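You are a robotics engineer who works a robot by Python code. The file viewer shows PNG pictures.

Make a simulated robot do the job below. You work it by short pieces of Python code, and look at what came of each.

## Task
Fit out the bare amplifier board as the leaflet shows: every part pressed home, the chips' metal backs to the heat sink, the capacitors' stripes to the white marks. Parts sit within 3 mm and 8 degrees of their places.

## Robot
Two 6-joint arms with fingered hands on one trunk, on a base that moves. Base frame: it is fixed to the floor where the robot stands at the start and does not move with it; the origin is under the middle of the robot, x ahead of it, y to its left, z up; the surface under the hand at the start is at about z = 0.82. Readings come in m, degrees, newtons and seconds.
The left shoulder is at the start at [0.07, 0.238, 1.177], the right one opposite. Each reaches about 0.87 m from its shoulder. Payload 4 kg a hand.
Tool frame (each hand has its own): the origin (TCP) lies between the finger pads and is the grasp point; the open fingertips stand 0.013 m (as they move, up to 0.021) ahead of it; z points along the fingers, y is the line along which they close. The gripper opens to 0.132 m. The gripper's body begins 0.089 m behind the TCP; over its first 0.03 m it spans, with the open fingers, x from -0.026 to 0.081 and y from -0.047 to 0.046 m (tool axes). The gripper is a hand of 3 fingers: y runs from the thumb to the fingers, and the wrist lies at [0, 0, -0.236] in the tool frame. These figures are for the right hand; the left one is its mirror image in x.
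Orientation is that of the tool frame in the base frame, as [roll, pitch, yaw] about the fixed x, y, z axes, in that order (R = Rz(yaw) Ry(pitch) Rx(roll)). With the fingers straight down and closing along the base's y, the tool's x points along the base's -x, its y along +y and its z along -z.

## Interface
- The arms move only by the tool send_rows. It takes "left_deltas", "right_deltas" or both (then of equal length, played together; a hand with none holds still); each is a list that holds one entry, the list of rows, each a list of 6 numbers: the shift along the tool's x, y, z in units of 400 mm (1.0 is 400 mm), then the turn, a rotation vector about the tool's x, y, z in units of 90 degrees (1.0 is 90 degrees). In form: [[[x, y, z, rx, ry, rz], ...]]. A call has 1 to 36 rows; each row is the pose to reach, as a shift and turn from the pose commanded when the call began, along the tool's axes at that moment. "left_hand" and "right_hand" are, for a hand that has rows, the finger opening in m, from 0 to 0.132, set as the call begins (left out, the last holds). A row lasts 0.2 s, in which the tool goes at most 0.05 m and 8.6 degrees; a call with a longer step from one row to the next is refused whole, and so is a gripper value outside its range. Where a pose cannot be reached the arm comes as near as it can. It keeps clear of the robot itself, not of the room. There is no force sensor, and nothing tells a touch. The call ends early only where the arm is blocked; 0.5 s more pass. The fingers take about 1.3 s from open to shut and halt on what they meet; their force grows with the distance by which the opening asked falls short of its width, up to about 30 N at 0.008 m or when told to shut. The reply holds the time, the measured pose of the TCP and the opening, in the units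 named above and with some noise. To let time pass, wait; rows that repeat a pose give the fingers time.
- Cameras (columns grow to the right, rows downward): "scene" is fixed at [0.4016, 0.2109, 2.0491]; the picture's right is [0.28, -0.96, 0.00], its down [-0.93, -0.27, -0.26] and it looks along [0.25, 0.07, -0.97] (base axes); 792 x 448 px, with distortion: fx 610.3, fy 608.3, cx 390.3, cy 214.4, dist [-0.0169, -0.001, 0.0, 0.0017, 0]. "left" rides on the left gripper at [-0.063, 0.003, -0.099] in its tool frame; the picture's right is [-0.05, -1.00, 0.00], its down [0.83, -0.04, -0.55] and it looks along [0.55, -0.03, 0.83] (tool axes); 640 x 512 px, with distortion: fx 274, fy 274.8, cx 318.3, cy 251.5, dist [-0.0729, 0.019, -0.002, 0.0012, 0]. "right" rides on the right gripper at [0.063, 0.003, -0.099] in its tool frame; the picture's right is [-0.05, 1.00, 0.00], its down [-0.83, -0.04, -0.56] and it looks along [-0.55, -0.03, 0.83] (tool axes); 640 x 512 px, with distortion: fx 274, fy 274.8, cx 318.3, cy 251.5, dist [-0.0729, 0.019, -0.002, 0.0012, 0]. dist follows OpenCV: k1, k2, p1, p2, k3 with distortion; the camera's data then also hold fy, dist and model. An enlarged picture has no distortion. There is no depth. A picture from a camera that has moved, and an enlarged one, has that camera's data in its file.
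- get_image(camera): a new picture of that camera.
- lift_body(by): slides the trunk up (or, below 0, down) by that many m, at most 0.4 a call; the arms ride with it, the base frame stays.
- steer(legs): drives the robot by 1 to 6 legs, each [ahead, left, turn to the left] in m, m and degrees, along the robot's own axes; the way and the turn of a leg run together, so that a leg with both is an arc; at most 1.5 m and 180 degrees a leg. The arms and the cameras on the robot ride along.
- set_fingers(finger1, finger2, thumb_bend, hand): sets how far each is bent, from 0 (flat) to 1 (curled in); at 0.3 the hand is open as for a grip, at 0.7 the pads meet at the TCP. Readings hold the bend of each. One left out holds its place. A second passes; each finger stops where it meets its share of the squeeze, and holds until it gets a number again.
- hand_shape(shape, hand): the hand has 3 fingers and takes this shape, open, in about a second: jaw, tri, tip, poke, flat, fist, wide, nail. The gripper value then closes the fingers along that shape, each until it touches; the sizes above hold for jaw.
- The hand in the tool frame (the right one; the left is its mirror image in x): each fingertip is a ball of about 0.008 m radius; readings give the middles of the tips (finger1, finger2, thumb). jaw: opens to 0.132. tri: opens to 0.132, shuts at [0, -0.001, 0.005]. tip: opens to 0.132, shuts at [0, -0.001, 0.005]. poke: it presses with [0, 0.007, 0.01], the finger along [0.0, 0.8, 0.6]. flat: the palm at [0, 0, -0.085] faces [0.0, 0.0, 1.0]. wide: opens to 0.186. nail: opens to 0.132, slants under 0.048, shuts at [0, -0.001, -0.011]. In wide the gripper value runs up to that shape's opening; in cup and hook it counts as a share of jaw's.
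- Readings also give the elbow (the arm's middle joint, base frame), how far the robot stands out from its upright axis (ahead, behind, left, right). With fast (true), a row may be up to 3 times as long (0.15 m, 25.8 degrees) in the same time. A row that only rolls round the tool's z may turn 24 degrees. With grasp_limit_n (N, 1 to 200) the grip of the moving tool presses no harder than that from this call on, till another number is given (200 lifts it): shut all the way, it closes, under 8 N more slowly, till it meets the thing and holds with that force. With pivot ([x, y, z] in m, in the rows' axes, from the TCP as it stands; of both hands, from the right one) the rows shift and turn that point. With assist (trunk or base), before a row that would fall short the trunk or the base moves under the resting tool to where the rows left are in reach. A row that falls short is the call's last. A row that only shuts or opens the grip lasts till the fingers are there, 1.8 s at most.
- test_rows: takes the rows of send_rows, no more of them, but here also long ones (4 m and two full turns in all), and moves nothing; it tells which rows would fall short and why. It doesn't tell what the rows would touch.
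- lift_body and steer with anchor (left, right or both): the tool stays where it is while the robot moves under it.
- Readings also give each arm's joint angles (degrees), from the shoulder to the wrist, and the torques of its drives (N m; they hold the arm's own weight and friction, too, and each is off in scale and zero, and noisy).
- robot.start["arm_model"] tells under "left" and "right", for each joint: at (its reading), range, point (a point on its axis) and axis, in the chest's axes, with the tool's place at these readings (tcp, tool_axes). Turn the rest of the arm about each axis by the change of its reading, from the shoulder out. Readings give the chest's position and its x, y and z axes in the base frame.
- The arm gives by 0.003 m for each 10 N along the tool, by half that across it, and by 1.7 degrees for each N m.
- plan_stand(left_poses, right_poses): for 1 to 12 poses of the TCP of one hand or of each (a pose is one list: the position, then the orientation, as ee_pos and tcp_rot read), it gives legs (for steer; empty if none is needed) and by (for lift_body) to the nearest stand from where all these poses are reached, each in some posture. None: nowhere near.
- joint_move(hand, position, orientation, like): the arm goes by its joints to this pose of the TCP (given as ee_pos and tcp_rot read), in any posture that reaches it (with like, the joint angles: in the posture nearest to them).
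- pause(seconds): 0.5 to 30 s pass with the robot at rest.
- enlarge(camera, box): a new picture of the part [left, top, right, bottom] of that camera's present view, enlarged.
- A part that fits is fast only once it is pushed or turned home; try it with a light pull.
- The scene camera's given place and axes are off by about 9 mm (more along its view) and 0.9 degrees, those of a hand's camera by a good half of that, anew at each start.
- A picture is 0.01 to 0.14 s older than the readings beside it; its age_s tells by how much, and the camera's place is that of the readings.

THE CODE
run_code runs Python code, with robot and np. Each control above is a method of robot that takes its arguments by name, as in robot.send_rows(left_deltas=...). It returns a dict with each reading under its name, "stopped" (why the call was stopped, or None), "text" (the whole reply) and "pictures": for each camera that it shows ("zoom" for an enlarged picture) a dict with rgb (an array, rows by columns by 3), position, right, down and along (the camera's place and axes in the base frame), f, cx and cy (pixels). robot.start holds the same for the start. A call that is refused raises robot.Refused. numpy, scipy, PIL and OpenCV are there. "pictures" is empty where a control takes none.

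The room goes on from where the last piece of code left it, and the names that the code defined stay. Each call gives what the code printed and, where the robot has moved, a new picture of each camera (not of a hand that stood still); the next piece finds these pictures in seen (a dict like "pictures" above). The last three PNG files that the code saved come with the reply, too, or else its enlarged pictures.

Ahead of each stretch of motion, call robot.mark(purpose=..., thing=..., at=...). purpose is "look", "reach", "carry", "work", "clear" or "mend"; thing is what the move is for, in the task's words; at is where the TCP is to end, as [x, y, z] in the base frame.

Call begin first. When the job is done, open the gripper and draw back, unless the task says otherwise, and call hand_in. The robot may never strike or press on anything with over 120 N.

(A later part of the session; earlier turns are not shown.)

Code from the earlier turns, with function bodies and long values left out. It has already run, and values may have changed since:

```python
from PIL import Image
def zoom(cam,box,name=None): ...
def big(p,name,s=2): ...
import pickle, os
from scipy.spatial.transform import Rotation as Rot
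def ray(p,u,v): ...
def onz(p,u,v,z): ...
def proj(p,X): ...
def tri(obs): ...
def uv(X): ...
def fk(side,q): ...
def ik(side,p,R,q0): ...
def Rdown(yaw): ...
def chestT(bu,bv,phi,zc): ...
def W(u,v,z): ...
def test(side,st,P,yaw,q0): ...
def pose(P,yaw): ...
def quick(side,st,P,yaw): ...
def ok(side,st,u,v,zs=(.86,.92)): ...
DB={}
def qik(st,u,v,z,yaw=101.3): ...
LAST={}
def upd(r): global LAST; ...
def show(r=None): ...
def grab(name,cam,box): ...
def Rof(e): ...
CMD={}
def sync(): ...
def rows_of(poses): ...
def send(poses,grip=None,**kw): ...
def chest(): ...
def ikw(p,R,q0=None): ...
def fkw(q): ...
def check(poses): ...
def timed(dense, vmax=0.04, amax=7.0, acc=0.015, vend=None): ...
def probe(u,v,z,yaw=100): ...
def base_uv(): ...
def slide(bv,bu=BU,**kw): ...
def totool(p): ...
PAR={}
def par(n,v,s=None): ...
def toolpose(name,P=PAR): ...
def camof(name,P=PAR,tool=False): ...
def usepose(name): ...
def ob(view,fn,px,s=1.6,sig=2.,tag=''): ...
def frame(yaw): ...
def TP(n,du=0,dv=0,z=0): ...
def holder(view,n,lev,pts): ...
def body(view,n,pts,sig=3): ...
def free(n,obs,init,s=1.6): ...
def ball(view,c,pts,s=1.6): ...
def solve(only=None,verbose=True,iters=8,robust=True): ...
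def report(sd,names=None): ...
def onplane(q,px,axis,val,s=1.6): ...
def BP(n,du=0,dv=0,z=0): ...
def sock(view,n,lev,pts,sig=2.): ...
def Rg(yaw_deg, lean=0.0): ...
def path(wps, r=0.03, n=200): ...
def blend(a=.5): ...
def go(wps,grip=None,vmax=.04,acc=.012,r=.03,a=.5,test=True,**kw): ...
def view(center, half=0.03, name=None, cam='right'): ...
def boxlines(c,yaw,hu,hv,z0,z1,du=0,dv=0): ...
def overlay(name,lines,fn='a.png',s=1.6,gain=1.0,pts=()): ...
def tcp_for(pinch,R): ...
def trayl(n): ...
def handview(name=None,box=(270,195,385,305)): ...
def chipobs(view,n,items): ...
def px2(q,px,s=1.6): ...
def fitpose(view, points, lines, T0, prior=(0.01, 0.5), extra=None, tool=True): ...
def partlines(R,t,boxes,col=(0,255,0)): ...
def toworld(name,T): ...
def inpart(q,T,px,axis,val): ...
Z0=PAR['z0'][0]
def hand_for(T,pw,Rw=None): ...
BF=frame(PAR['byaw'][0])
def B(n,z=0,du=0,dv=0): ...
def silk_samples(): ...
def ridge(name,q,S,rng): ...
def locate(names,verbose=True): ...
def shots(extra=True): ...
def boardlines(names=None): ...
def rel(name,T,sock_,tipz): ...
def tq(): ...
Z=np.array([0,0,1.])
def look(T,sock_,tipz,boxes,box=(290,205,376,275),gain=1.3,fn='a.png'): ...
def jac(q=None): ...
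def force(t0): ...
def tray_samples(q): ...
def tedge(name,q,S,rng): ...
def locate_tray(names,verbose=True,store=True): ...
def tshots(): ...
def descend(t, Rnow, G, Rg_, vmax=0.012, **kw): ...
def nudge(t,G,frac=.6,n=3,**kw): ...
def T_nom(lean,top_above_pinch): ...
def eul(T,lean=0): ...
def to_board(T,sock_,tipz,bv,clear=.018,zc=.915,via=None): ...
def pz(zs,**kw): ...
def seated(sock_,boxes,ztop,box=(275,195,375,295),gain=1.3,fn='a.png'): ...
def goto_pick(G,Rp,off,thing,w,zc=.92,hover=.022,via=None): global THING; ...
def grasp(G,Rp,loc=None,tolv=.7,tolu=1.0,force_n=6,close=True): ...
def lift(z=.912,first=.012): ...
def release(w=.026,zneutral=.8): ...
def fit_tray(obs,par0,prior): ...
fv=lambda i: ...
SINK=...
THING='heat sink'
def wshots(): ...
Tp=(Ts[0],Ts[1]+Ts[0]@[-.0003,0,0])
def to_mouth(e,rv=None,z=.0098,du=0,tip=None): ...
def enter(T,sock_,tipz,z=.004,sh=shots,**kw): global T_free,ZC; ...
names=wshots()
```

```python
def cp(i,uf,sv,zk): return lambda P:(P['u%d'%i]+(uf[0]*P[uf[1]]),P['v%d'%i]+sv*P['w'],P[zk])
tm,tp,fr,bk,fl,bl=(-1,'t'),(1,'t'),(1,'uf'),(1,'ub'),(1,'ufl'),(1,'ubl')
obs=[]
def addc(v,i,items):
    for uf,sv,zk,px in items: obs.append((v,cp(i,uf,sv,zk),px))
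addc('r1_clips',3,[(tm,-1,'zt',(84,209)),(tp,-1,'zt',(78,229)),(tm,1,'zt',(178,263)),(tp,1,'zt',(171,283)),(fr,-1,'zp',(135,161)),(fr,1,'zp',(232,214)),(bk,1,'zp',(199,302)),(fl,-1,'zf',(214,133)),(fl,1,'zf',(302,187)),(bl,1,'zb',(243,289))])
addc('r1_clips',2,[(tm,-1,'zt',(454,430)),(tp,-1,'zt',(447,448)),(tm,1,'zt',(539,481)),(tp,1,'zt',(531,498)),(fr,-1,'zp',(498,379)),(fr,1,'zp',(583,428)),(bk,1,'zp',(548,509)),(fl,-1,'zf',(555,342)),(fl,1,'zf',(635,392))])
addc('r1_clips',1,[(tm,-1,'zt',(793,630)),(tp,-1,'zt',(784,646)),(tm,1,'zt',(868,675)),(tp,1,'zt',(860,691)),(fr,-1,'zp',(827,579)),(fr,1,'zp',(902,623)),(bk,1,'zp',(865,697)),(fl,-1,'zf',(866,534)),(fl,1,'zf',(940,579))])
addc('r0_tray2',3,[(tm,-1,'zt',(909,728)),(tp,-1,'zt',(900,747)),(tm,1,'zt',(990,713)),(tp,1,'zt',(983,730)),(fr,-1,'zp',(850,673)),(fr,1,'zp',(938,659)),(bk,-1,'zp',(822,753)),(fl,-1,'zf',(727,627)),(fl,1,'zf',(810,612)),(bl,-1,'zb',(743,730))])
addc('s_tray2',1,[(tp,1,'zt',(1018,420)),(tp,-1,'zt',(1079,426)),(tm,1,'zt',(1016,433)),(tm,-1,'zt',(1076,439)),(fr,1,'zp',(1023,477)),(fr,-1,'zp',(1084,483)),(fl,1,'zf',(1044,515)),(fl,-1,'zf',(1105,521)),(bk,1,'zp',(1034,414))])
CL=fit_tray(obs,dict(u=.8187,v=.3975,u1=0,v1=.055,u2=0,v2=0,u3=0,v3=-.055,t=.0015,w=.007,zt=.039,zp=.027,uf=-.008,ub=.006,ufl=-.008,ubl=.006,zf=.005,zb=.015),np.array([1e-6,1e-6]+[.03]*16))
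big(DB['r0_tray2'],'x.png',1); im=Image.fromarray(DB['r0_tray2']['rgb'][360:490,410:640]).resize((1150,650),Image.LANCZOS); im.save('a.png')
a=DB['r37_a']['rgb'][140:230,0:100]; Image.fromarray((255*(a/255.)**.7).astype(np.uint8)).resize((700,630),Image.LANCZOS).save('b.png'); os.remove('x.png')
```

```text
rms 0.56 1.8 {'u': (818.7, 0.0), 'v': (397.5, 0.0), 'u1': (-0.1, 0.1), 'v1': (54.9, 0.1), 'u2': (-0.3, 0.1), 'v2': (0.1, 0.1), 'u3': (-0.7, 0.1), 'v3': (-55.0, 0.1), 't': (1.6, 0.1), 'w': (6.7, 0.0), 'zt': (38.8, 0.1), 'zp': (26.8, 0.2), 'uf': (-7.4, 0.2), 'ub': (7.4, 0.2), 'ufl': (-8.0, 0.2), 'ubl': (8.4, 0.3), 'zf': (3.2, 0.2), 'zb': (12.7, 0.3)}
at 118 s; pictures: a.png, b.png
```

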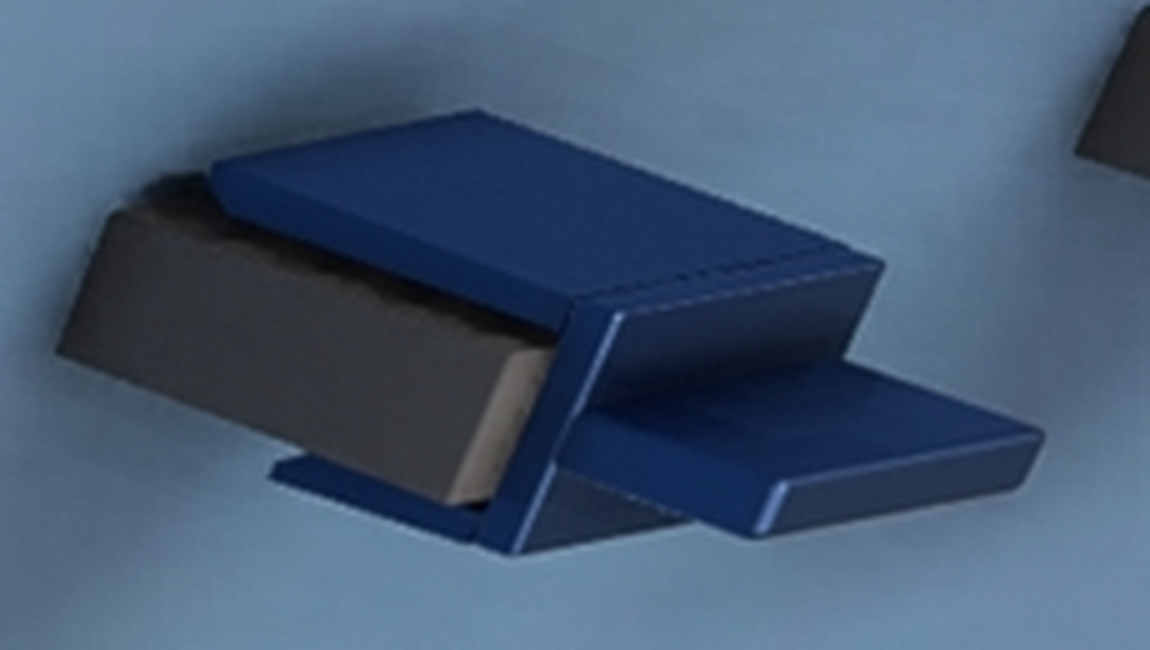

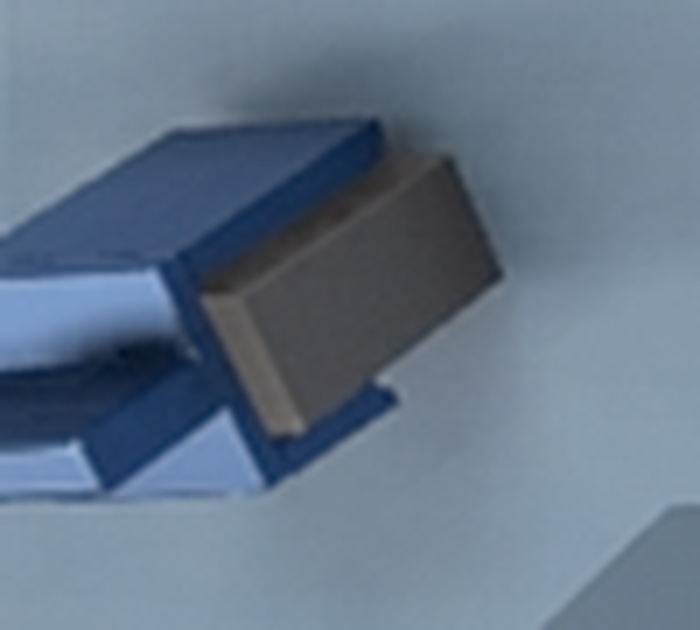

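```python
CLIP=[(-.0016,.0016,-.0067,.0067,-.012,0),(-.0075,.0075,-.0067,.0067,-.014,-.012),(-.0076,-.0052,-.0067,.0067,-.0356,-.014),(.0052,.0076,-.0067,.0067,-.026,-.014)]
Ft=frame(PAR['tyaw'][0])
CLO={i:W(CL['u'],CL['v'],Z0+CL['zt'])+Ft@[CL['u%d'%i],CL['v%d'%i],0] for i in (1,2,3)}
def T_diag(dy=.0105,below=.004,dz=.0014):
    e1=np.array([-.012,dy,dz]); e1/=np.linalg.norm(e1); e3=-Z-e1*(-Z@e1); e3/=np.linalg.norm(e3); Rtp=np.stack([e1,np.cross(e3,e1),e3],1)
    return Rtp,np.array([-.006,-.0003,.003])+e3*below
Td=T_diag(); G,Rp=hand_for(Td,CLO[3],Ft); print(uv(G),Rot.from_matrix(Rp).as_euler('xyz',degrees=True))
robot.mark(purpose='clear',thing=THING,at=list(CMD['p']+Z*.05))
p=CMD['p']*[1,1,0]+Z*(ZC+.002); R=CMD['R']; send([(p,R)]*3,grip=.158)
go([(p*[1,1,0]+Z*.92,R)],acc=.008,vmax=.025,a=0,test=False)
names=wshots(); locate(names); overlay(names[0],partlines(BF,B('HS',.0375),SINK),'b.png',gain=1.1)
THING='clip'; robot.mark(purpose='reach',thing=THING,at=list(G))
upd(robot.hand_shape(shape='jaw',hand='right'))
slide(.245)
go([(G*[1,1,0]+Z*.925,Rp),(G+Z*.024,Rp)],grip=.015,acc=.007,r=.025,a=0,grasp_limit_n=8); tq()
names=tshots(); t,R=locate_tray(names); print((uv(t-G)*1000).round(1)); overlay(names[0],partlines(Ft,CLO[3],CLIP),gain=1.4)
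```

```text
[0.8122 0.3469 0.862 ] [176.691    3.7741 148.6212]
t 119.5 tcp uvz [ 0.9046 -0.1096  0.8643] rot [179.8, -0.7, -168.5] w 0.1599 | base uv [0.2091 0.133 ] phi 35.9 chest z 1.3941 | q [13.4, 45.4, 0.0, 56.2, 45.1, -79.8, -78.1]
   err uvz mm [-2.3  2.1 -1.2] rot [ 0.09  0.02 -0.05]
t 120.9 tcp uvz [ 0.9061 -0.111   0.9204] rot [179.8, -0.7, -168.5] w 0.159 | base uv [0.2091 0.133 ] phi 35.9 chest z 1.3941 | q [9.4, 52.0, 0.0, 67.0, 51.6, -85.5, -72.2]
   err uvz mm [-0.7  0.7  0.4] rot [ 0.09  0.02 -0.05]
   located: n 301 rms mm 0.14 d [-1.7  1.6  0.8] [-0.37 -0.46 -0.15] sd [0.17 0.11 0.15] tcp [ 904.4 -109.4  921.2]
t 123.7 tcp uvz [ 0.8933 -0.0013  0.921 ] rot [179.8, -0.7, -168.6] w 0.1319 | base uv [0.1972 0.2436] phi 35.8 chest z 1.3941 | q [9.3, 52.0, 0.0, 67.1, 51.7, -85.5, -72.2]
t 127.8 tcp uvz [0.8127 0.3467 0.8843] rot [176.9, 3.8, 148.6] w 0.0156 | base uv [0.1971 0.2433] phi 35.8 chest z 1.3941 | q [23.5, 3.7, 0.0, 73.2, 0.5, -92.8, -12.9]
   err uvz mm [ 0.4 -0.2 -1.7] rot [-0.17  0.12 -0.04]
   torques [12.65, 0.79, -0.35, 5.58, -0.02, 0.06, 0.0] tips [[0.0114, 0.0156, 0.0054], [-0.0117, 0.0149, 0.0051], [-0.0002, -0.0169, 0.0046]]
   tray: n 35 rms mm 0.12 d [ 0.2  0.6 -1.2] [ 0.   -0.01 -0.21] sd [0.17 0.25 0.42] tcp [812.9 347.3 883.1]
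[ 0.6  0.4 21.1]
at 128 s; pictures: scene, right, left, b.png, a.png
```

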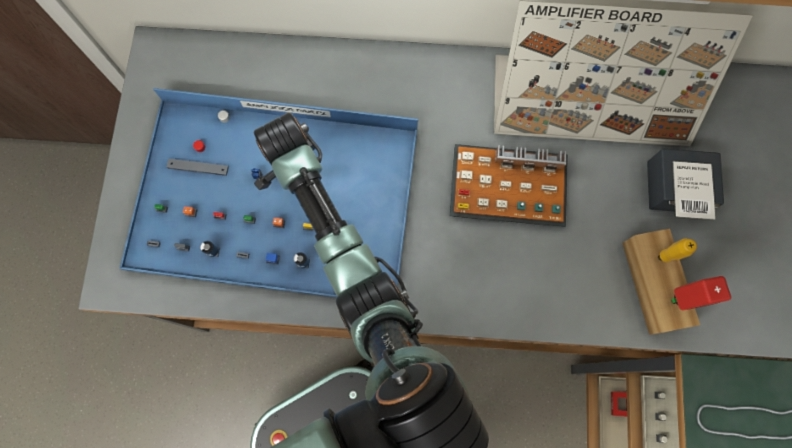

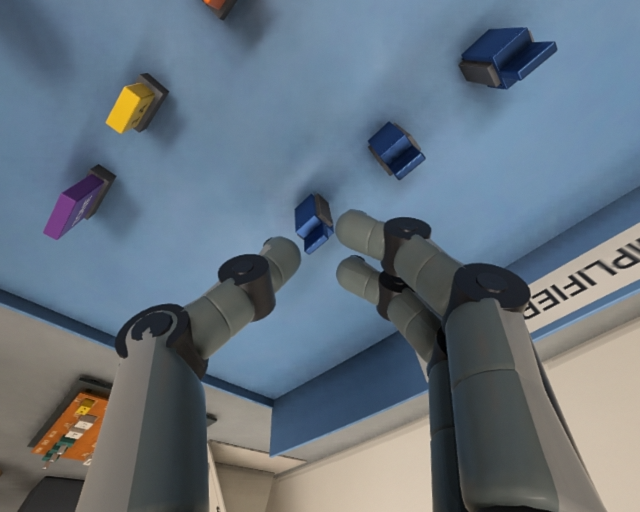

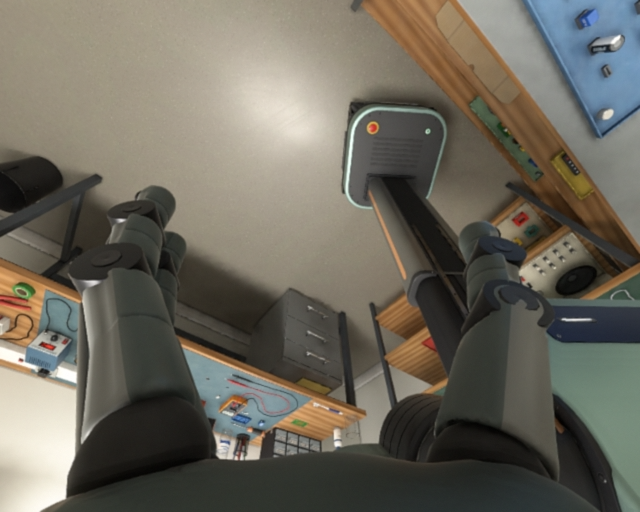

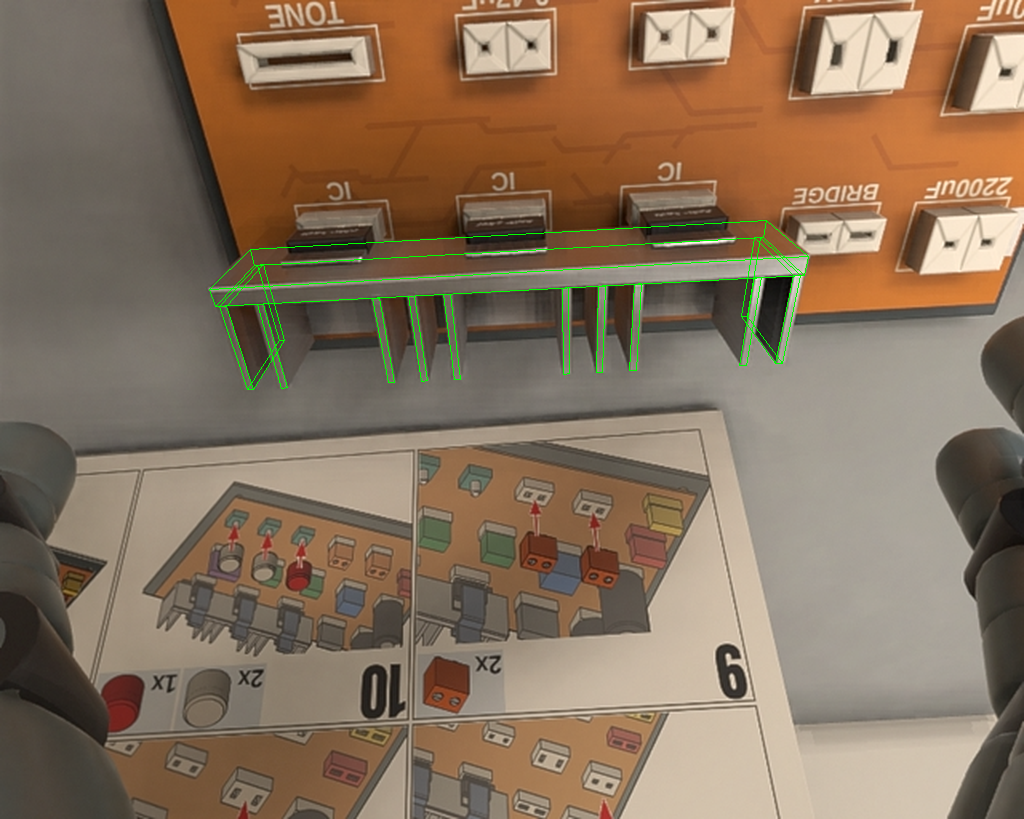

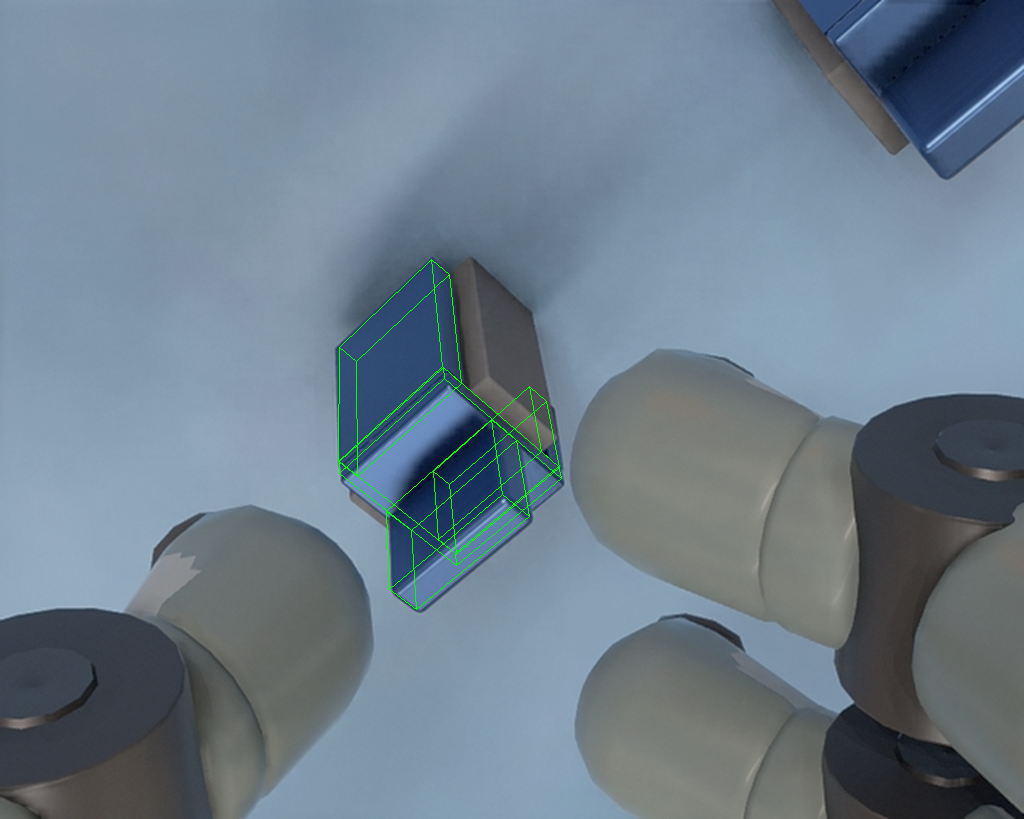

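```python
Td=T_diag(below=.0036); G,Rp=hand_for(Td,CLO[3],Ft)
def grasp(G,Rp,loc=None,tolv=.8,tolu=1.2,tolz=1.5,force_n=6,close=True):
    loc=loc or (lambda: locate_tray(tshots()))
    t,R=loc(); d=G-t; p=CMD['p']; Rn=CMD['R']
    er=np.degrees(Rot.from_matrix(Rp@R.T).magnitude())
    if er>.8: Rn=Rp@R.T@Rn
    go([(p+d*[1,1,.35],Rn),(p+d,Rn)],vmax=.009,acc=.003,a=0,r=.004,test=False)
    for i in range(2):
        t,R=loc(); e=uv(t-G)*1000; print('   off',e.round(1))
        if abs(e[1])<tolv and abs(e[0])<tolu and abs(e[2])<tolz: break
        nudge(t,G,.7,n=2)
    if close: send([(CMD['p'],CMD['R'])],grip=0.0,grasp_limit_n=force_n); tq()
grasp(G,Rp,close=False,tolv=1.2,tolz=1.1)
upd(robot.set_fingers(finger1=0.56,finger2=0.76,thumb_bend=0.76,hand='right')); show(); tq(); print(LAST['right_bend'])
n=handview(box=(275,195,375,295)); overlay(n,partlines(Ft,CLO[3],CLIP),gain=1.5)
```

```text
tray: n 34 rms mm 0.12 d [ 0.2  0.6 -1.3] [ 0.   -0.01 -0.21] sd [0.17 0.25 0.42] tcp [812.9 347.3 883. ]
t 129.1 tcp uvz [0.8104 0.3472 0.8641] rot [176.9, 3.9, 148.6] w 0.0156 | base uv [0.1971 0.2433] phi 35.8 chest z 1.3941 | q [23.4, 3.4, 0.0, 70.0, 0.2, -89.3, -12.8]
   err uvz mm [-1.3  0.8 -1.3] rot [-0.24  0.05 -0.04]
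   tray: n 29 rms mm 0.12 d [ 1.1  0.4 -0.3] [-0.02 -0.01 -0.14] sd [0.17 0.26 0.4 ] tcp [811.5 347.6 863.8]
   off [-0.8  0.8  1.4]
   nudge [ 0.5 -0.6 -1. ]
t 129.8 tcp uvz [0.812  0.3451 0.8626] rot [176.9, 3.8, 148.6] w 0.0156 | base uv [0.1971 0.2433] phi 35.8 chest z 1.3941 | q [23.3, 3.5, 0.0, 69.8, 0.4, -89.1, -12.8]
   err uvz mm [-0.2 -0.8 -1.8] rot [-0.17  0.12 -0.04]
   tray: n 28 rms mm 0.12 d [-0.5  1.4 -0.6] [-0.01 -0.   -0.16] sd [0.17 0.29 0.43] tcp [811.4 346.5 862. ]
   off [-0.8 -0.4 -0.4]
t 131.1 tcp uvz [0.812  0.345  0.8631] rot [176.9, 3.9, 148.6] w 0.0234 | base uv [0.1971 0.2433] phi 35.8 chest z 1.3941 | q [23.3, 3.5, 0.0, 69.8, 0.3, -89.1, -12.8]
   torques [12.34, -0.04, -0.42, 5.53, -0.06, 0.1, 0.07] tips [[0.012, 0.0267, 0.0047], [-0.0127, 0.0118, 0.0039], [0.0003, -0.0099, 0.0025]]
[0.59, 0.68, 0.68]
at 131 s; pictures: scene, right, a.png
```

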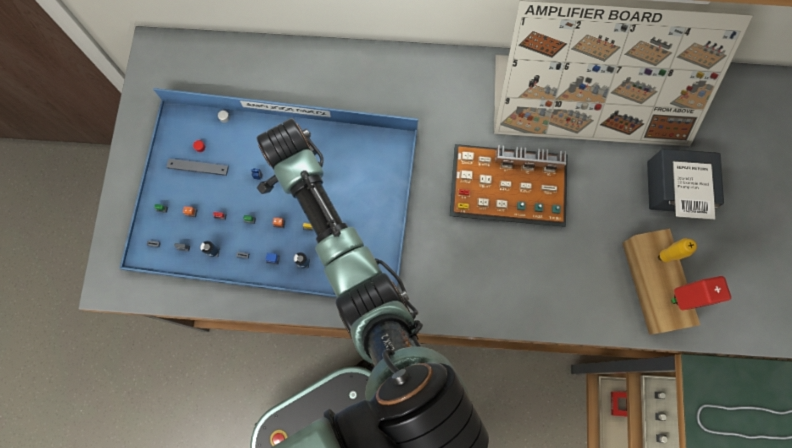

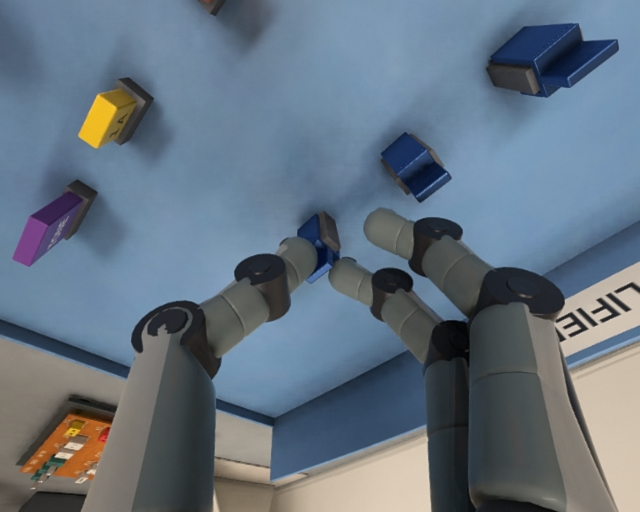

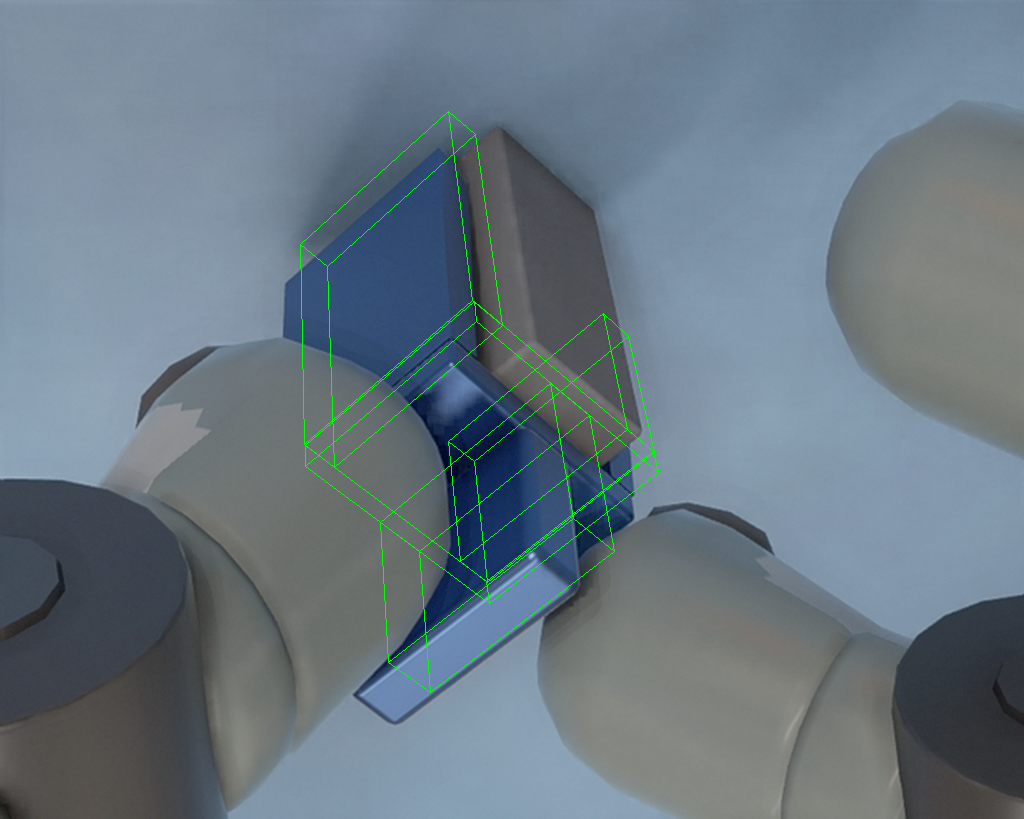

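```python
names=tshots(); t,R=locate_tray(names)
n=names[0][:-1]+'z'; handview(n,box=(275,195,375,295)); overlay(n,partlines(Ft,CLO[3],CLIP),gain=1.5)
```

```text
tray: n 27 rms mm 0.12 d [-0.6  1.5 -0.6] [-0.01 -0.   -0.12] sd [0.17 0.29 0.43] tcp [811.5 346.5 862.5]
at 131 s; pictures: a.png
```

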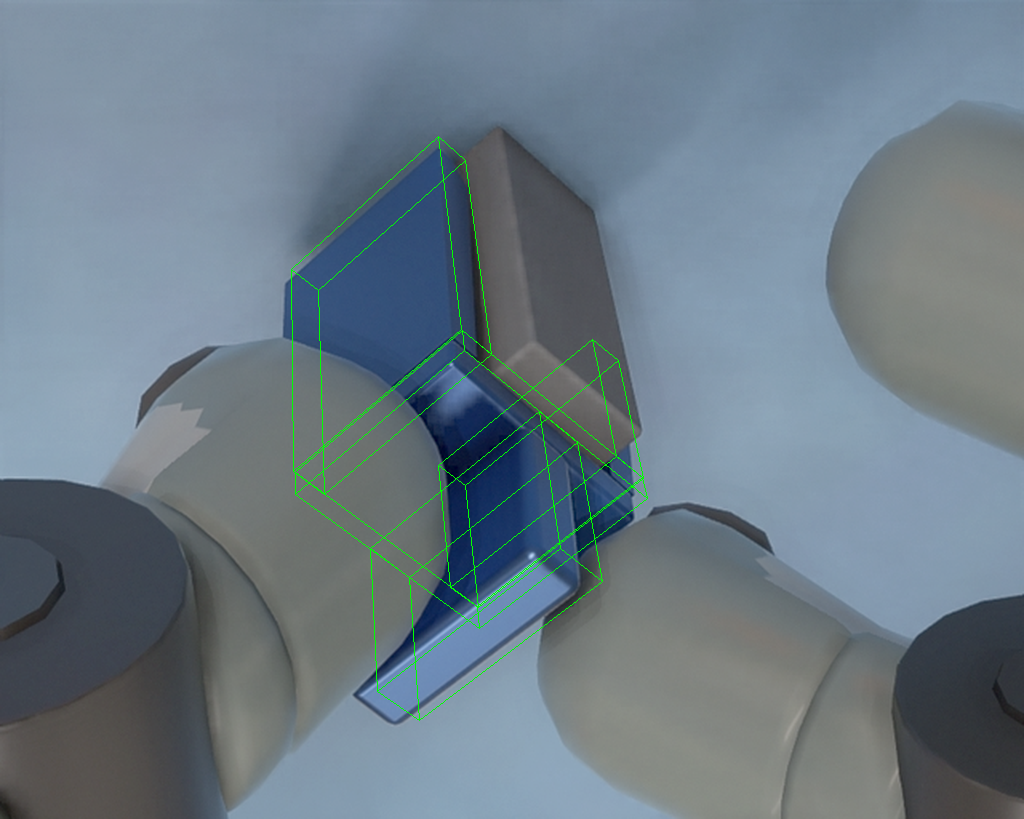

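```python
upd(robot.pause(seconds=.8)); show(); tq(); print(LAST['right_bend'])
names=tshots(); t,R=locate_tray(names)
n=names[0][:-1]+'z'; handview(n,box=(275,195,375,295)); overlay(n,partlines(Ft,CLO[3],CLIP),gain=1.5)
```

```text
t 131.9 tcp uvz [0.812  0.345  0.8631] rot [176.9, 3.9, 148.6] w 0.0243 | base uv [0.1971 0.2433] phi 35.8 chest z 1.3941 | q [23.3, 3.5, 0.0, 69.8, 0.3, -89.1, -12.8]
   torques [12.01, 0.01, -0.36, 5.78, -0.03, 0.14, 0.05] tips [[0.0114, 0.0281, 0.0051], [-0.0123, 0.0102, 0.0039], [0.0003, -0.0099, 0.0025]]
[0.58, 0.68, 0.68]
   tray: n 27 rms mm 0.12 d [-0.6  1.6 -0.6] [-0.01 -0.   -0.12] sd [0.17 0.29 0.43] tcp [811.5 346.5 862.5]
at 132 s; pictures: scene, a.png
```

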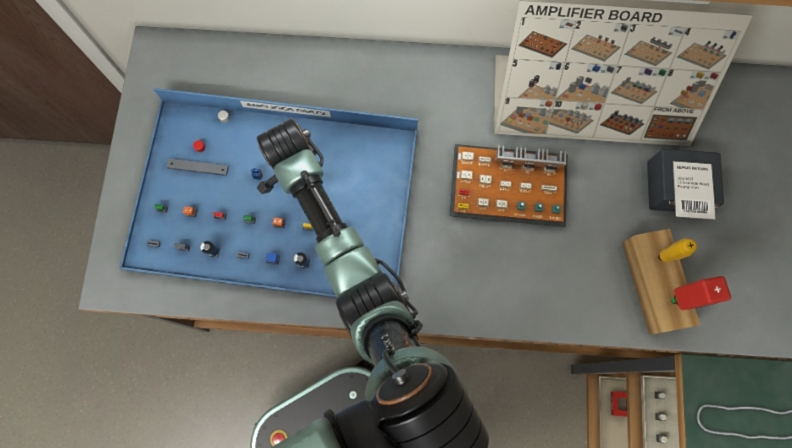

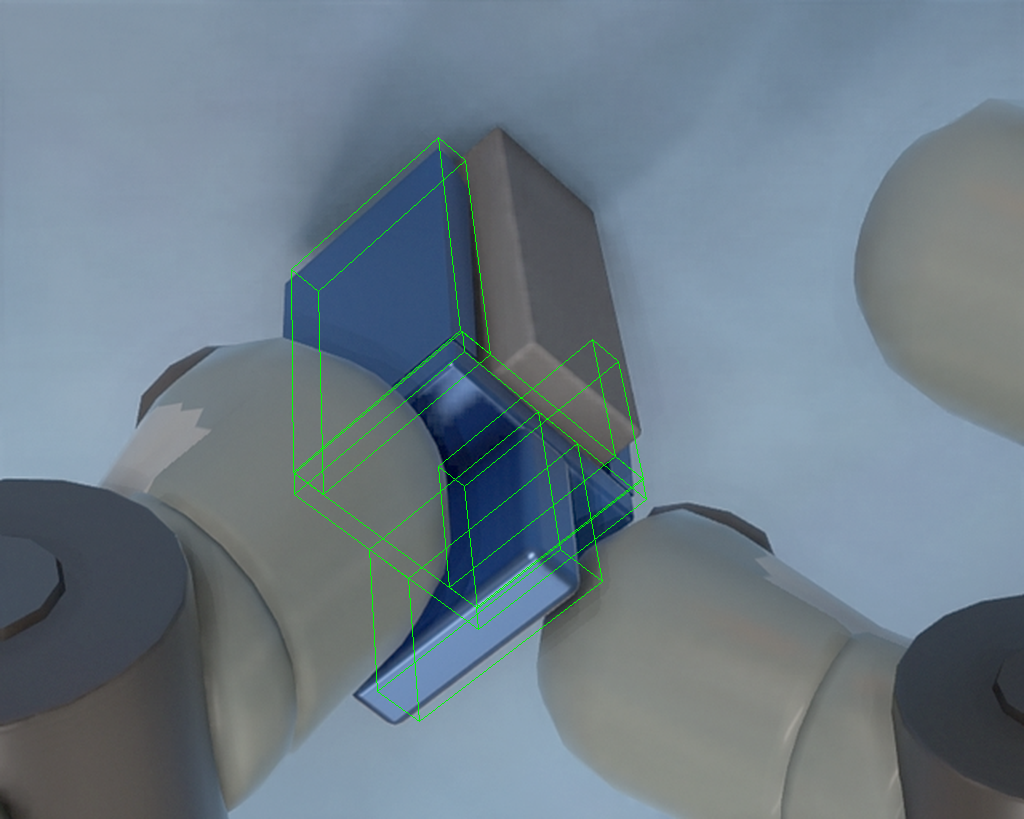

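```python
upd(robot.set_fingers(finger2=0.78,thumb_bend=0.78,hand='right')); show(); tq(); print(LAST['right_bend'])
names=tshots(); t,R=locate_tray(names)
n=names[0][:-1]+'z'; handview(n,box=(275,195,375,295)); overlay(n,partlines(Ft,CLO[3],CLIP),gain=1.5)
```

```text
t 132.7 tcp uvz [0.812  0.3452 0.8629] rot [176.9, 3.9, 148.6] w 0.0253 | base uv [0.1971 0.2433] phi 35.8 chest z 1.3941 | q [23.3, 3.5, 0.0, 69.8, 0.3, -89.1, -12.8]
   torques [12.28, 0.22, -0.34, 5.67, -0.1, 0.09, 0.04] tips [[0.0123, 0.0313, 0.0052], [-0.012, 0.0145, 0.0055], [0.0, -0.0075, 0.0018]]
[0.56, 0.67, 0.69]
   tray: n 28 rms mm 0.12 d [-0.5  1.4 -0.5] [-0.01 -0.   -0.14] sd [0.17 0.29 0.43] tcp [811.5 346.6 862.4]
at 133 s; pictures: scene, a.png
```

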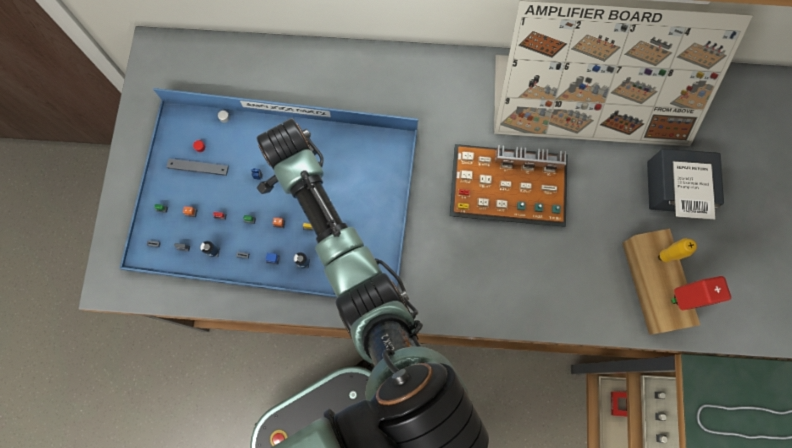

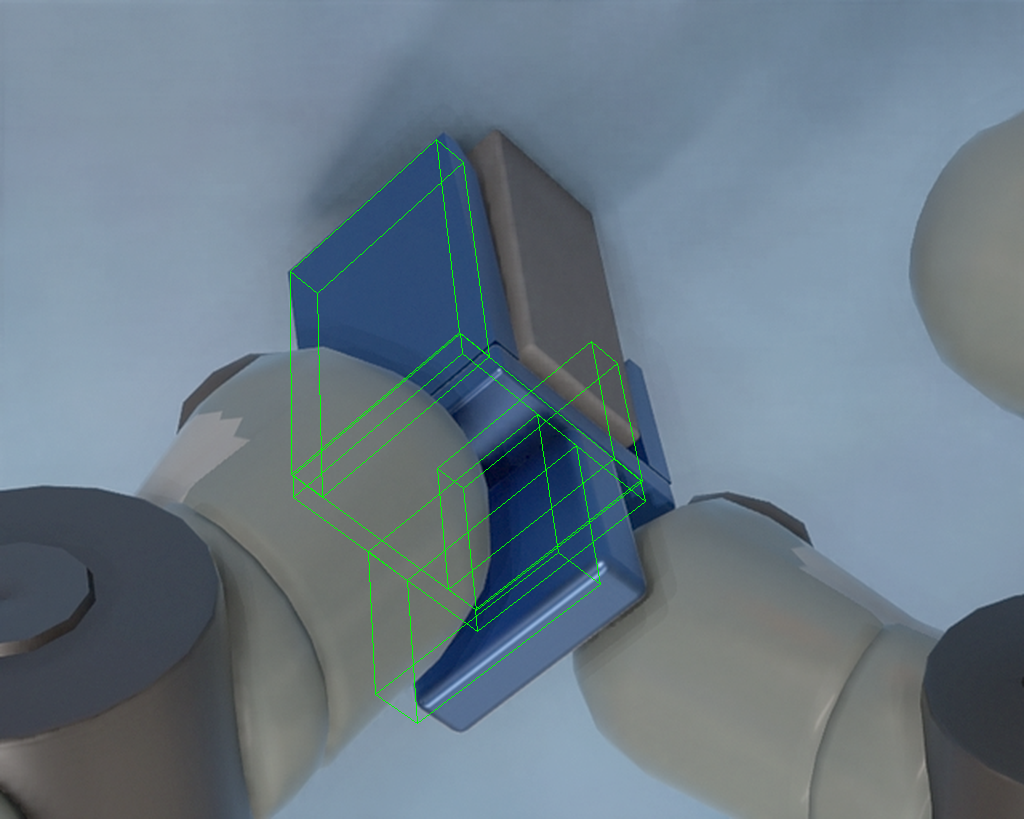

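```python
def clipfit(n,pts,T0,prior=(.003,.15)):
    M={'t-+':(-.0016,.0067,0),'t++':(.0016,.0067,0),'t--':(-.0016,-.0067,0),'t+-':(.0016,-.0067,0),'p-+':(-.0075,.0067,-.012),'p++':(.0075,.0067,-.012),'p--':(-.0075,-.0067,-.012),'f+':(-.0078,.0067,-.0356),'f-':(-.0078,-.0067,-.0356),'b+':(.008,.0067,-.026)}
    T=fitpose(n,[(M[k],px) for k,px in pts.items()],[],T0,prior=prior)
    print('tips in clip',[(T[0].T@(np.array(x)-T[1])*1000).round(1) for x in LAST['right_fingertips']]); return T
Tk=clipfit(n,{'t-+':(606,563),'t++':(647,592),'t--':(417,703),'t+-':(460,733),'p-+':(503,368),'p++':(676,508),'f+':(442,132),'f-':(290,270)},Td)
Rw,pw=toworld(n,Tk); print((Ft.T@(pw-CLO[3])*1000).round(1),np.degrees(Rot.from_matrix(Ft.T@Rw).as_rotvec()).round(1))
```

```text
res [ 1.2  0.3  0.3  1.1  0.8  1.4 -0.5  0.1 -1.4 -2.5 -1.9 -1.5  0.9  1.9  0.7 -0.8 -0.4  1.  -0.   0.4  0.2  0.2]
t mm [-7.3  3.  -0.7] sd [0.4 0.1 0.5] rot sd [0.2 0.3 0.4]
tips in clip [array([ 3.8, 34.5, -4.6]), array([11.8,  6. , -4.4]), array([-11.8,  -3.3,  -4.4])]
[2.1 1.3 0.3] [-1.4  3.6 -1.8]
at 133 s; pictures: none, as the robot has not moved
```

```python
robot.mark(purpose='mend',thing='clip',at=list(CMD['p']+Z*.002)); p=CMD['p']; R=CMD['R']
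send([(p+Z*k,R) for k in (.0007,.0014,.002,.002,.002,.002)]); tq(); print(LAST['right_bend'])
names=tshots(); t,R=locate_tray(names)
n=names[0][:-1]+'z'; handview(n,box=(275,195,375,295)); overlay(n,partlines(*toworld(n,Tk),CLIP),gain=1.5)
```

```text
t 134.0 tcp uvz [0.8116 0.3468 0.8634] rot [176.9, 3.8, 148.6] w 0.0254 | base uv [0.1971 0.2433] phi 35.8 chest z 1.3941 | q [23.3, 3.6, 0.0, 69.9, 0.4, -89.3, -12.8]
   err uvz mm [-0.6  0.9 -3. ] rot [-0.17  0.12 -0.04]
   torques [13.25, 1.15, -0.34, 6.22, -0.34, 0.26, 0.06] tips [[0.0123, 0.0313, 0.0052], [-0.0122, 0.0137, 0.0044], [0.0001, -0.0082, 0.0019]]
[0.56, 0.67, 0.69]
   tray: n 29 rms mm 0.13 d [0.1 0.  0. ] [-0.02  0.   -0.12] sd [0.17 0.28 0.43] tcp [811.6 346.8 863.4]
at 134 s; pictures: scene, a.png
```

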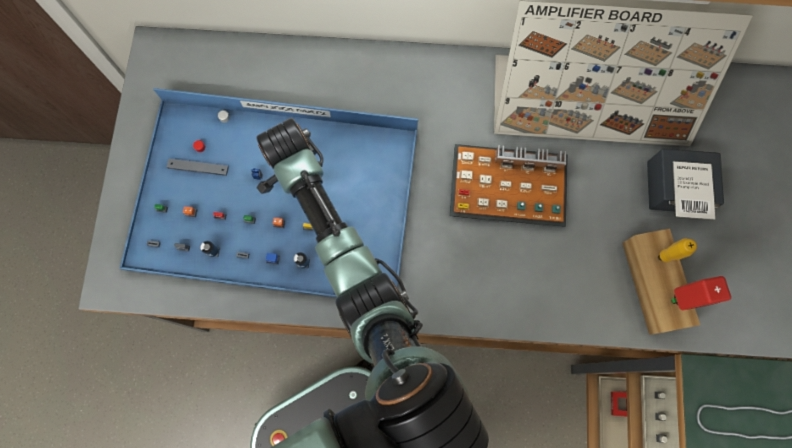

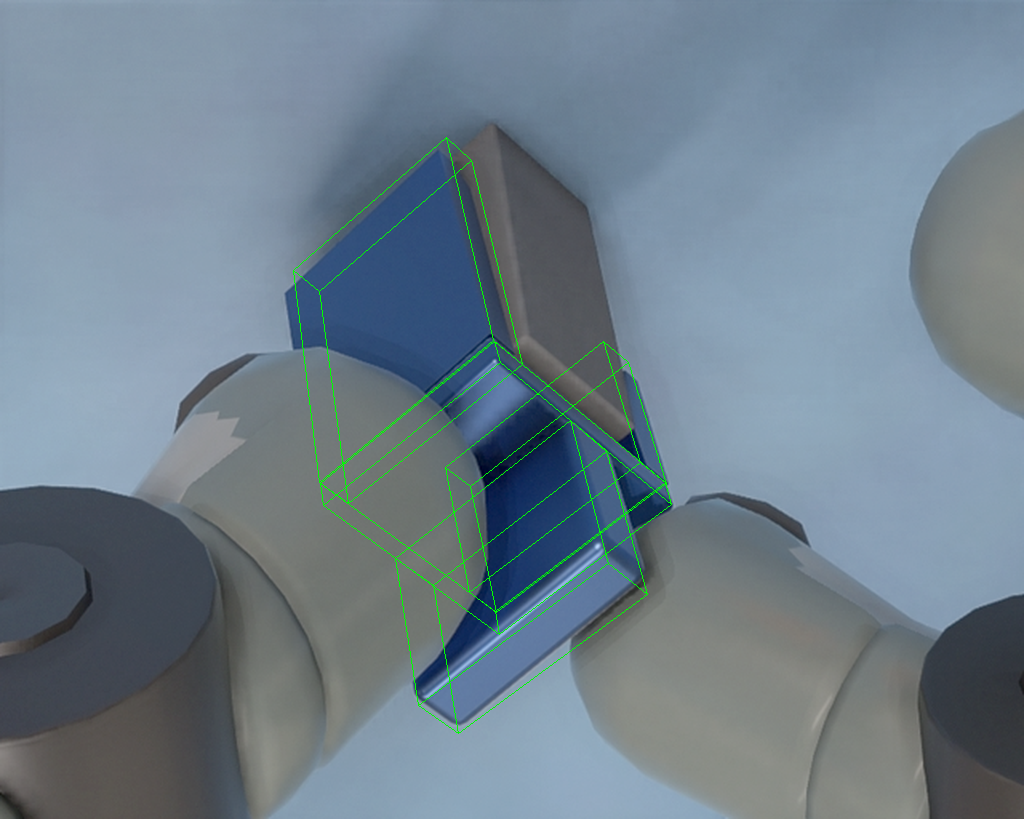

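```python
p=CMD['p']; R=CMD['R']
send([(p+Z*k,R) for k in (.0,.0005,.001,.001)],grip=.015,grasp_limit_n=14); tq()
names=tshots(); t,R=locate_tray(names)
n=names[0][:-1]+'z'; handview(n,box=(275,195,375,295)); overlay(n,partlines(Ft,CLO[3],CLIP),gain=1.5)
```

```text
t 134.9 tcp uvz [0.8126 0.3444 0.8648] rot [176.9, 3.9, 148.6] w 0.015 | base uv [0.1971 0.2433] phi 35.8 chest z 1.3941 | q [23.4, 3.6, 0.0, 70.1, 0.4, -89.5, -12.8]
   err uvz mm [ 0.5 -1.5 -2.6] rot [-0.24  0.05 -0.04]
   torques [11.72, 0.3, -0.32, 5.76, -0.1, -0.01, 0.06] tips [[0.0116, 0.0175, 0.0047], [-0.0119, 0.0149, 0.005], [-0.0001, -0.016, 0.0032]]
   tray: n 28 rms mm 0.12 d [-0.1  2.5 -0.1] [-0.01  0.   -0.1 ] sd [0.17 0.28 0.43] tcp [812.5 346.9 864.7]
at 135 s; pictures: scene, right, a.png
```

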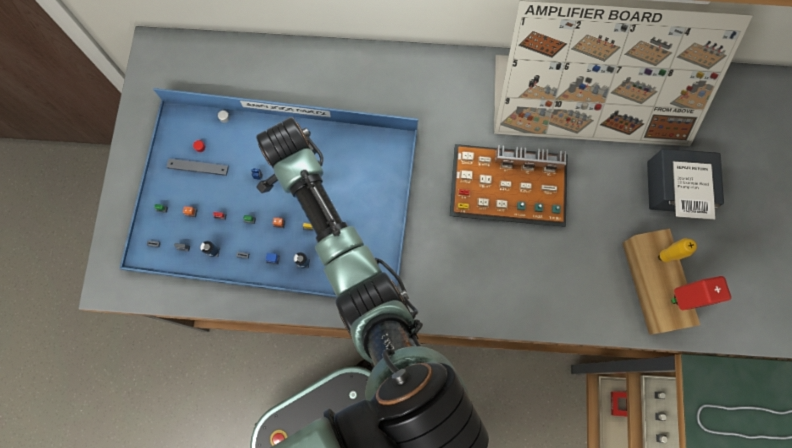

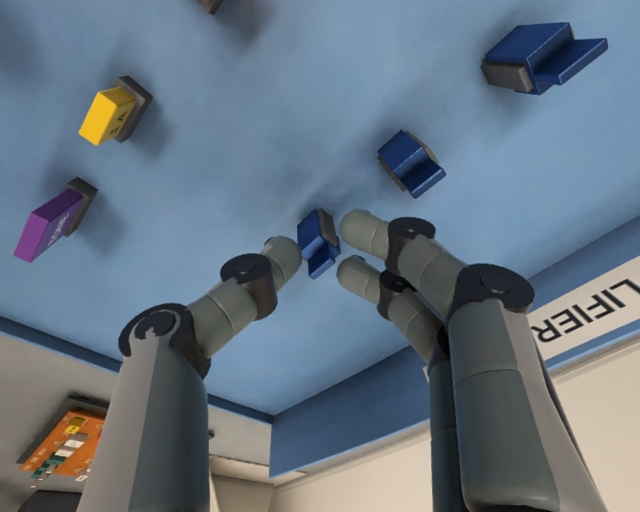

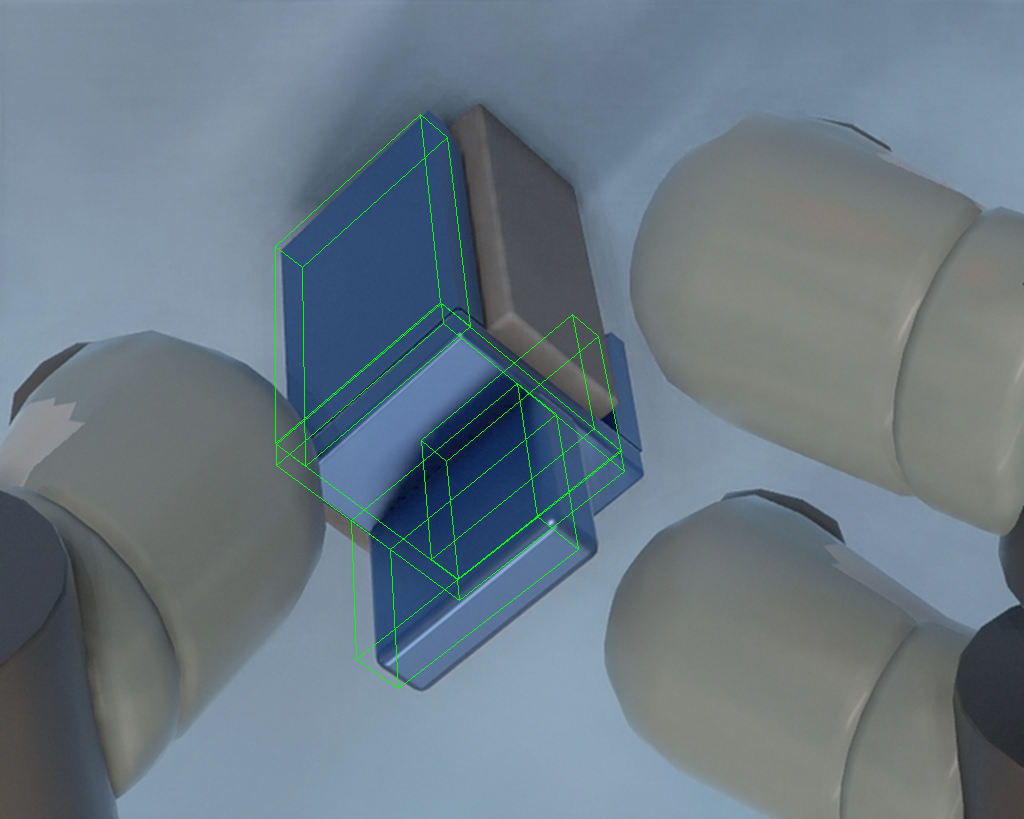

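```python
robot.mark(purpose='reach',thing='clip',at=list(CMD['p']))
upd(robot.set_fingers(finger1=0.57,finger2=0.76,thumb_bend=0.722,hand='right')); show(); tq(); print(LAST['right_bend'])
names=tshots(); t,R=locate_tray(names)
n=names[0][:-1]+'z'; handview(n,box=(275,195,375,295)); overlay(n,partlines(Ft,CLO[3],CLIP),gain=1.5)
```

```text
t 136.1 tcp uvz [0.8103 0.3453 0.8641] rot [177.1, 3.8, 148.6] w 0.0246 | base uv [0.1971 0.2433] phi 35.8 chest z 1.3954 | q [23.4, 3.6, 0.0, 70.0, 0.4, -89.6, -12.8]
   torques [14.01, 0.26, -0.32, 6.22, -0.13, 0.66, 0.04] tips [[0.0118, 0.031, 0.0047], [-0.0121, 0.0059, 0.0005], [-0.0002, -0.007, 0.0044]]
[0.56, 0.72, 0.71]
   tray: n 29 rms mm 0.13 d [1.  0.9 0.3] [-0.02  0.   -0.15] sd [0.17 0.28 0.43] tcp [811.3 346.2 864.4]
at 136 s; pictures: scene, right, a.png
```

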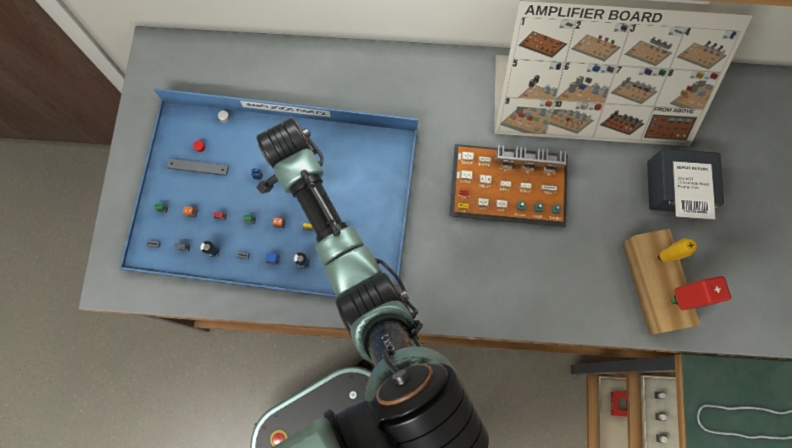

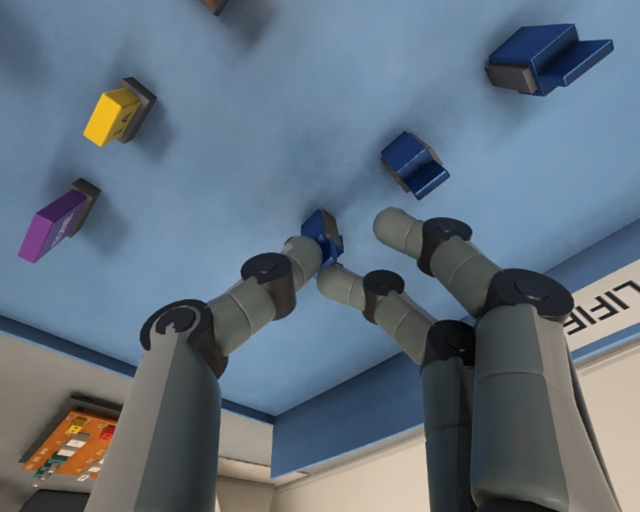

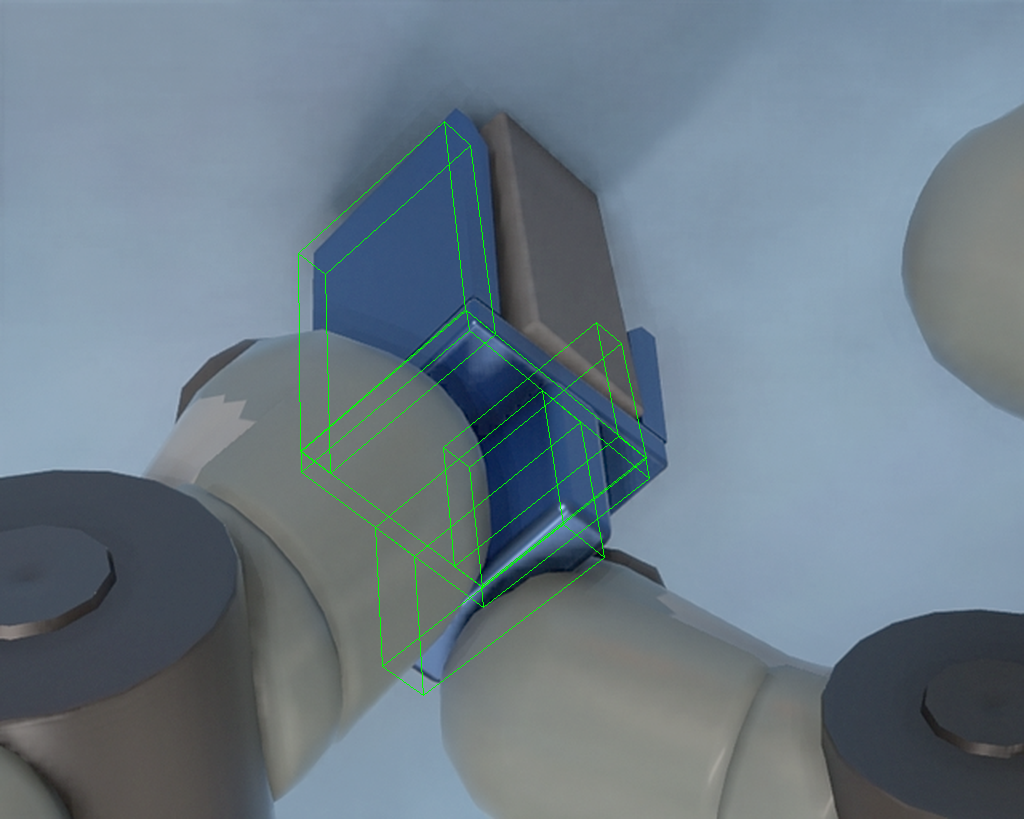

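```python
Tk=clipfit(n,{'t-+':(565,508),'t++':(612,537),'t--':(413,668),'p-+':(474,320),'p++':(668,463),'f+':(455,108),'f-':(314,252),'b+':(655,336)},Td)
Rw,pw=toworld(n,Tk); print((Ft.T@(pw-CLO[3])*1000).round(1),np.degrees(Rot.from_matrix(Ft.T@Rw).as_rotvec()).round(1))
# nail geometry: corner seen in the open state
q=camof('r19_z' if 'r19_z' in DB else 'r18_a',tool=True); q=camof('r18_a',tool=True)
for x in (-.008,-.006,-.004): print('f2 nail corner',onplane(q,(808,490),0,x)*1000,onplane(q,(922,528),0,x)*1000)
DB['s_f']=dict(zoom('left',[560,0,640,64]),cam='left')
big(zoom('left',[120,175,200,239]),'b.png',1.2)
```

```text
res [ 2.5  1.   1.9  1.8 -5.2 -1.9 -0.7  0.1  1.8 -1.4 -1.2  2.   2.5  1.3 -1.6 -2.9  0.4  0.6  0.3 -0.2 -0.  -0.6]
t mm [-5.   1.8  0.4] sd [0.4 0.1 0.5] rot sd [0.2 0.3 0.3]
tips in clip [array([ 9.8, 32.2, -4.3]), array([ 7.9, -2.3,  0.4]), array([-9.4, -2.7, -4.5])]
[-0.5  1.5  1. ] [ 0.4 -1.3  5. ]
f2 nail corner [-8.     19.4886 13.8692] [-8.     25.3161  9.5505]
f2 nail corner [-6.     19.0316 10.9765] [-6.     24.7023  6.7741]
f2 nail corner [-4.     18.5746  8.0838] [-4.     24.0884  3.9977]
at 136 s; pictures: b.png
```

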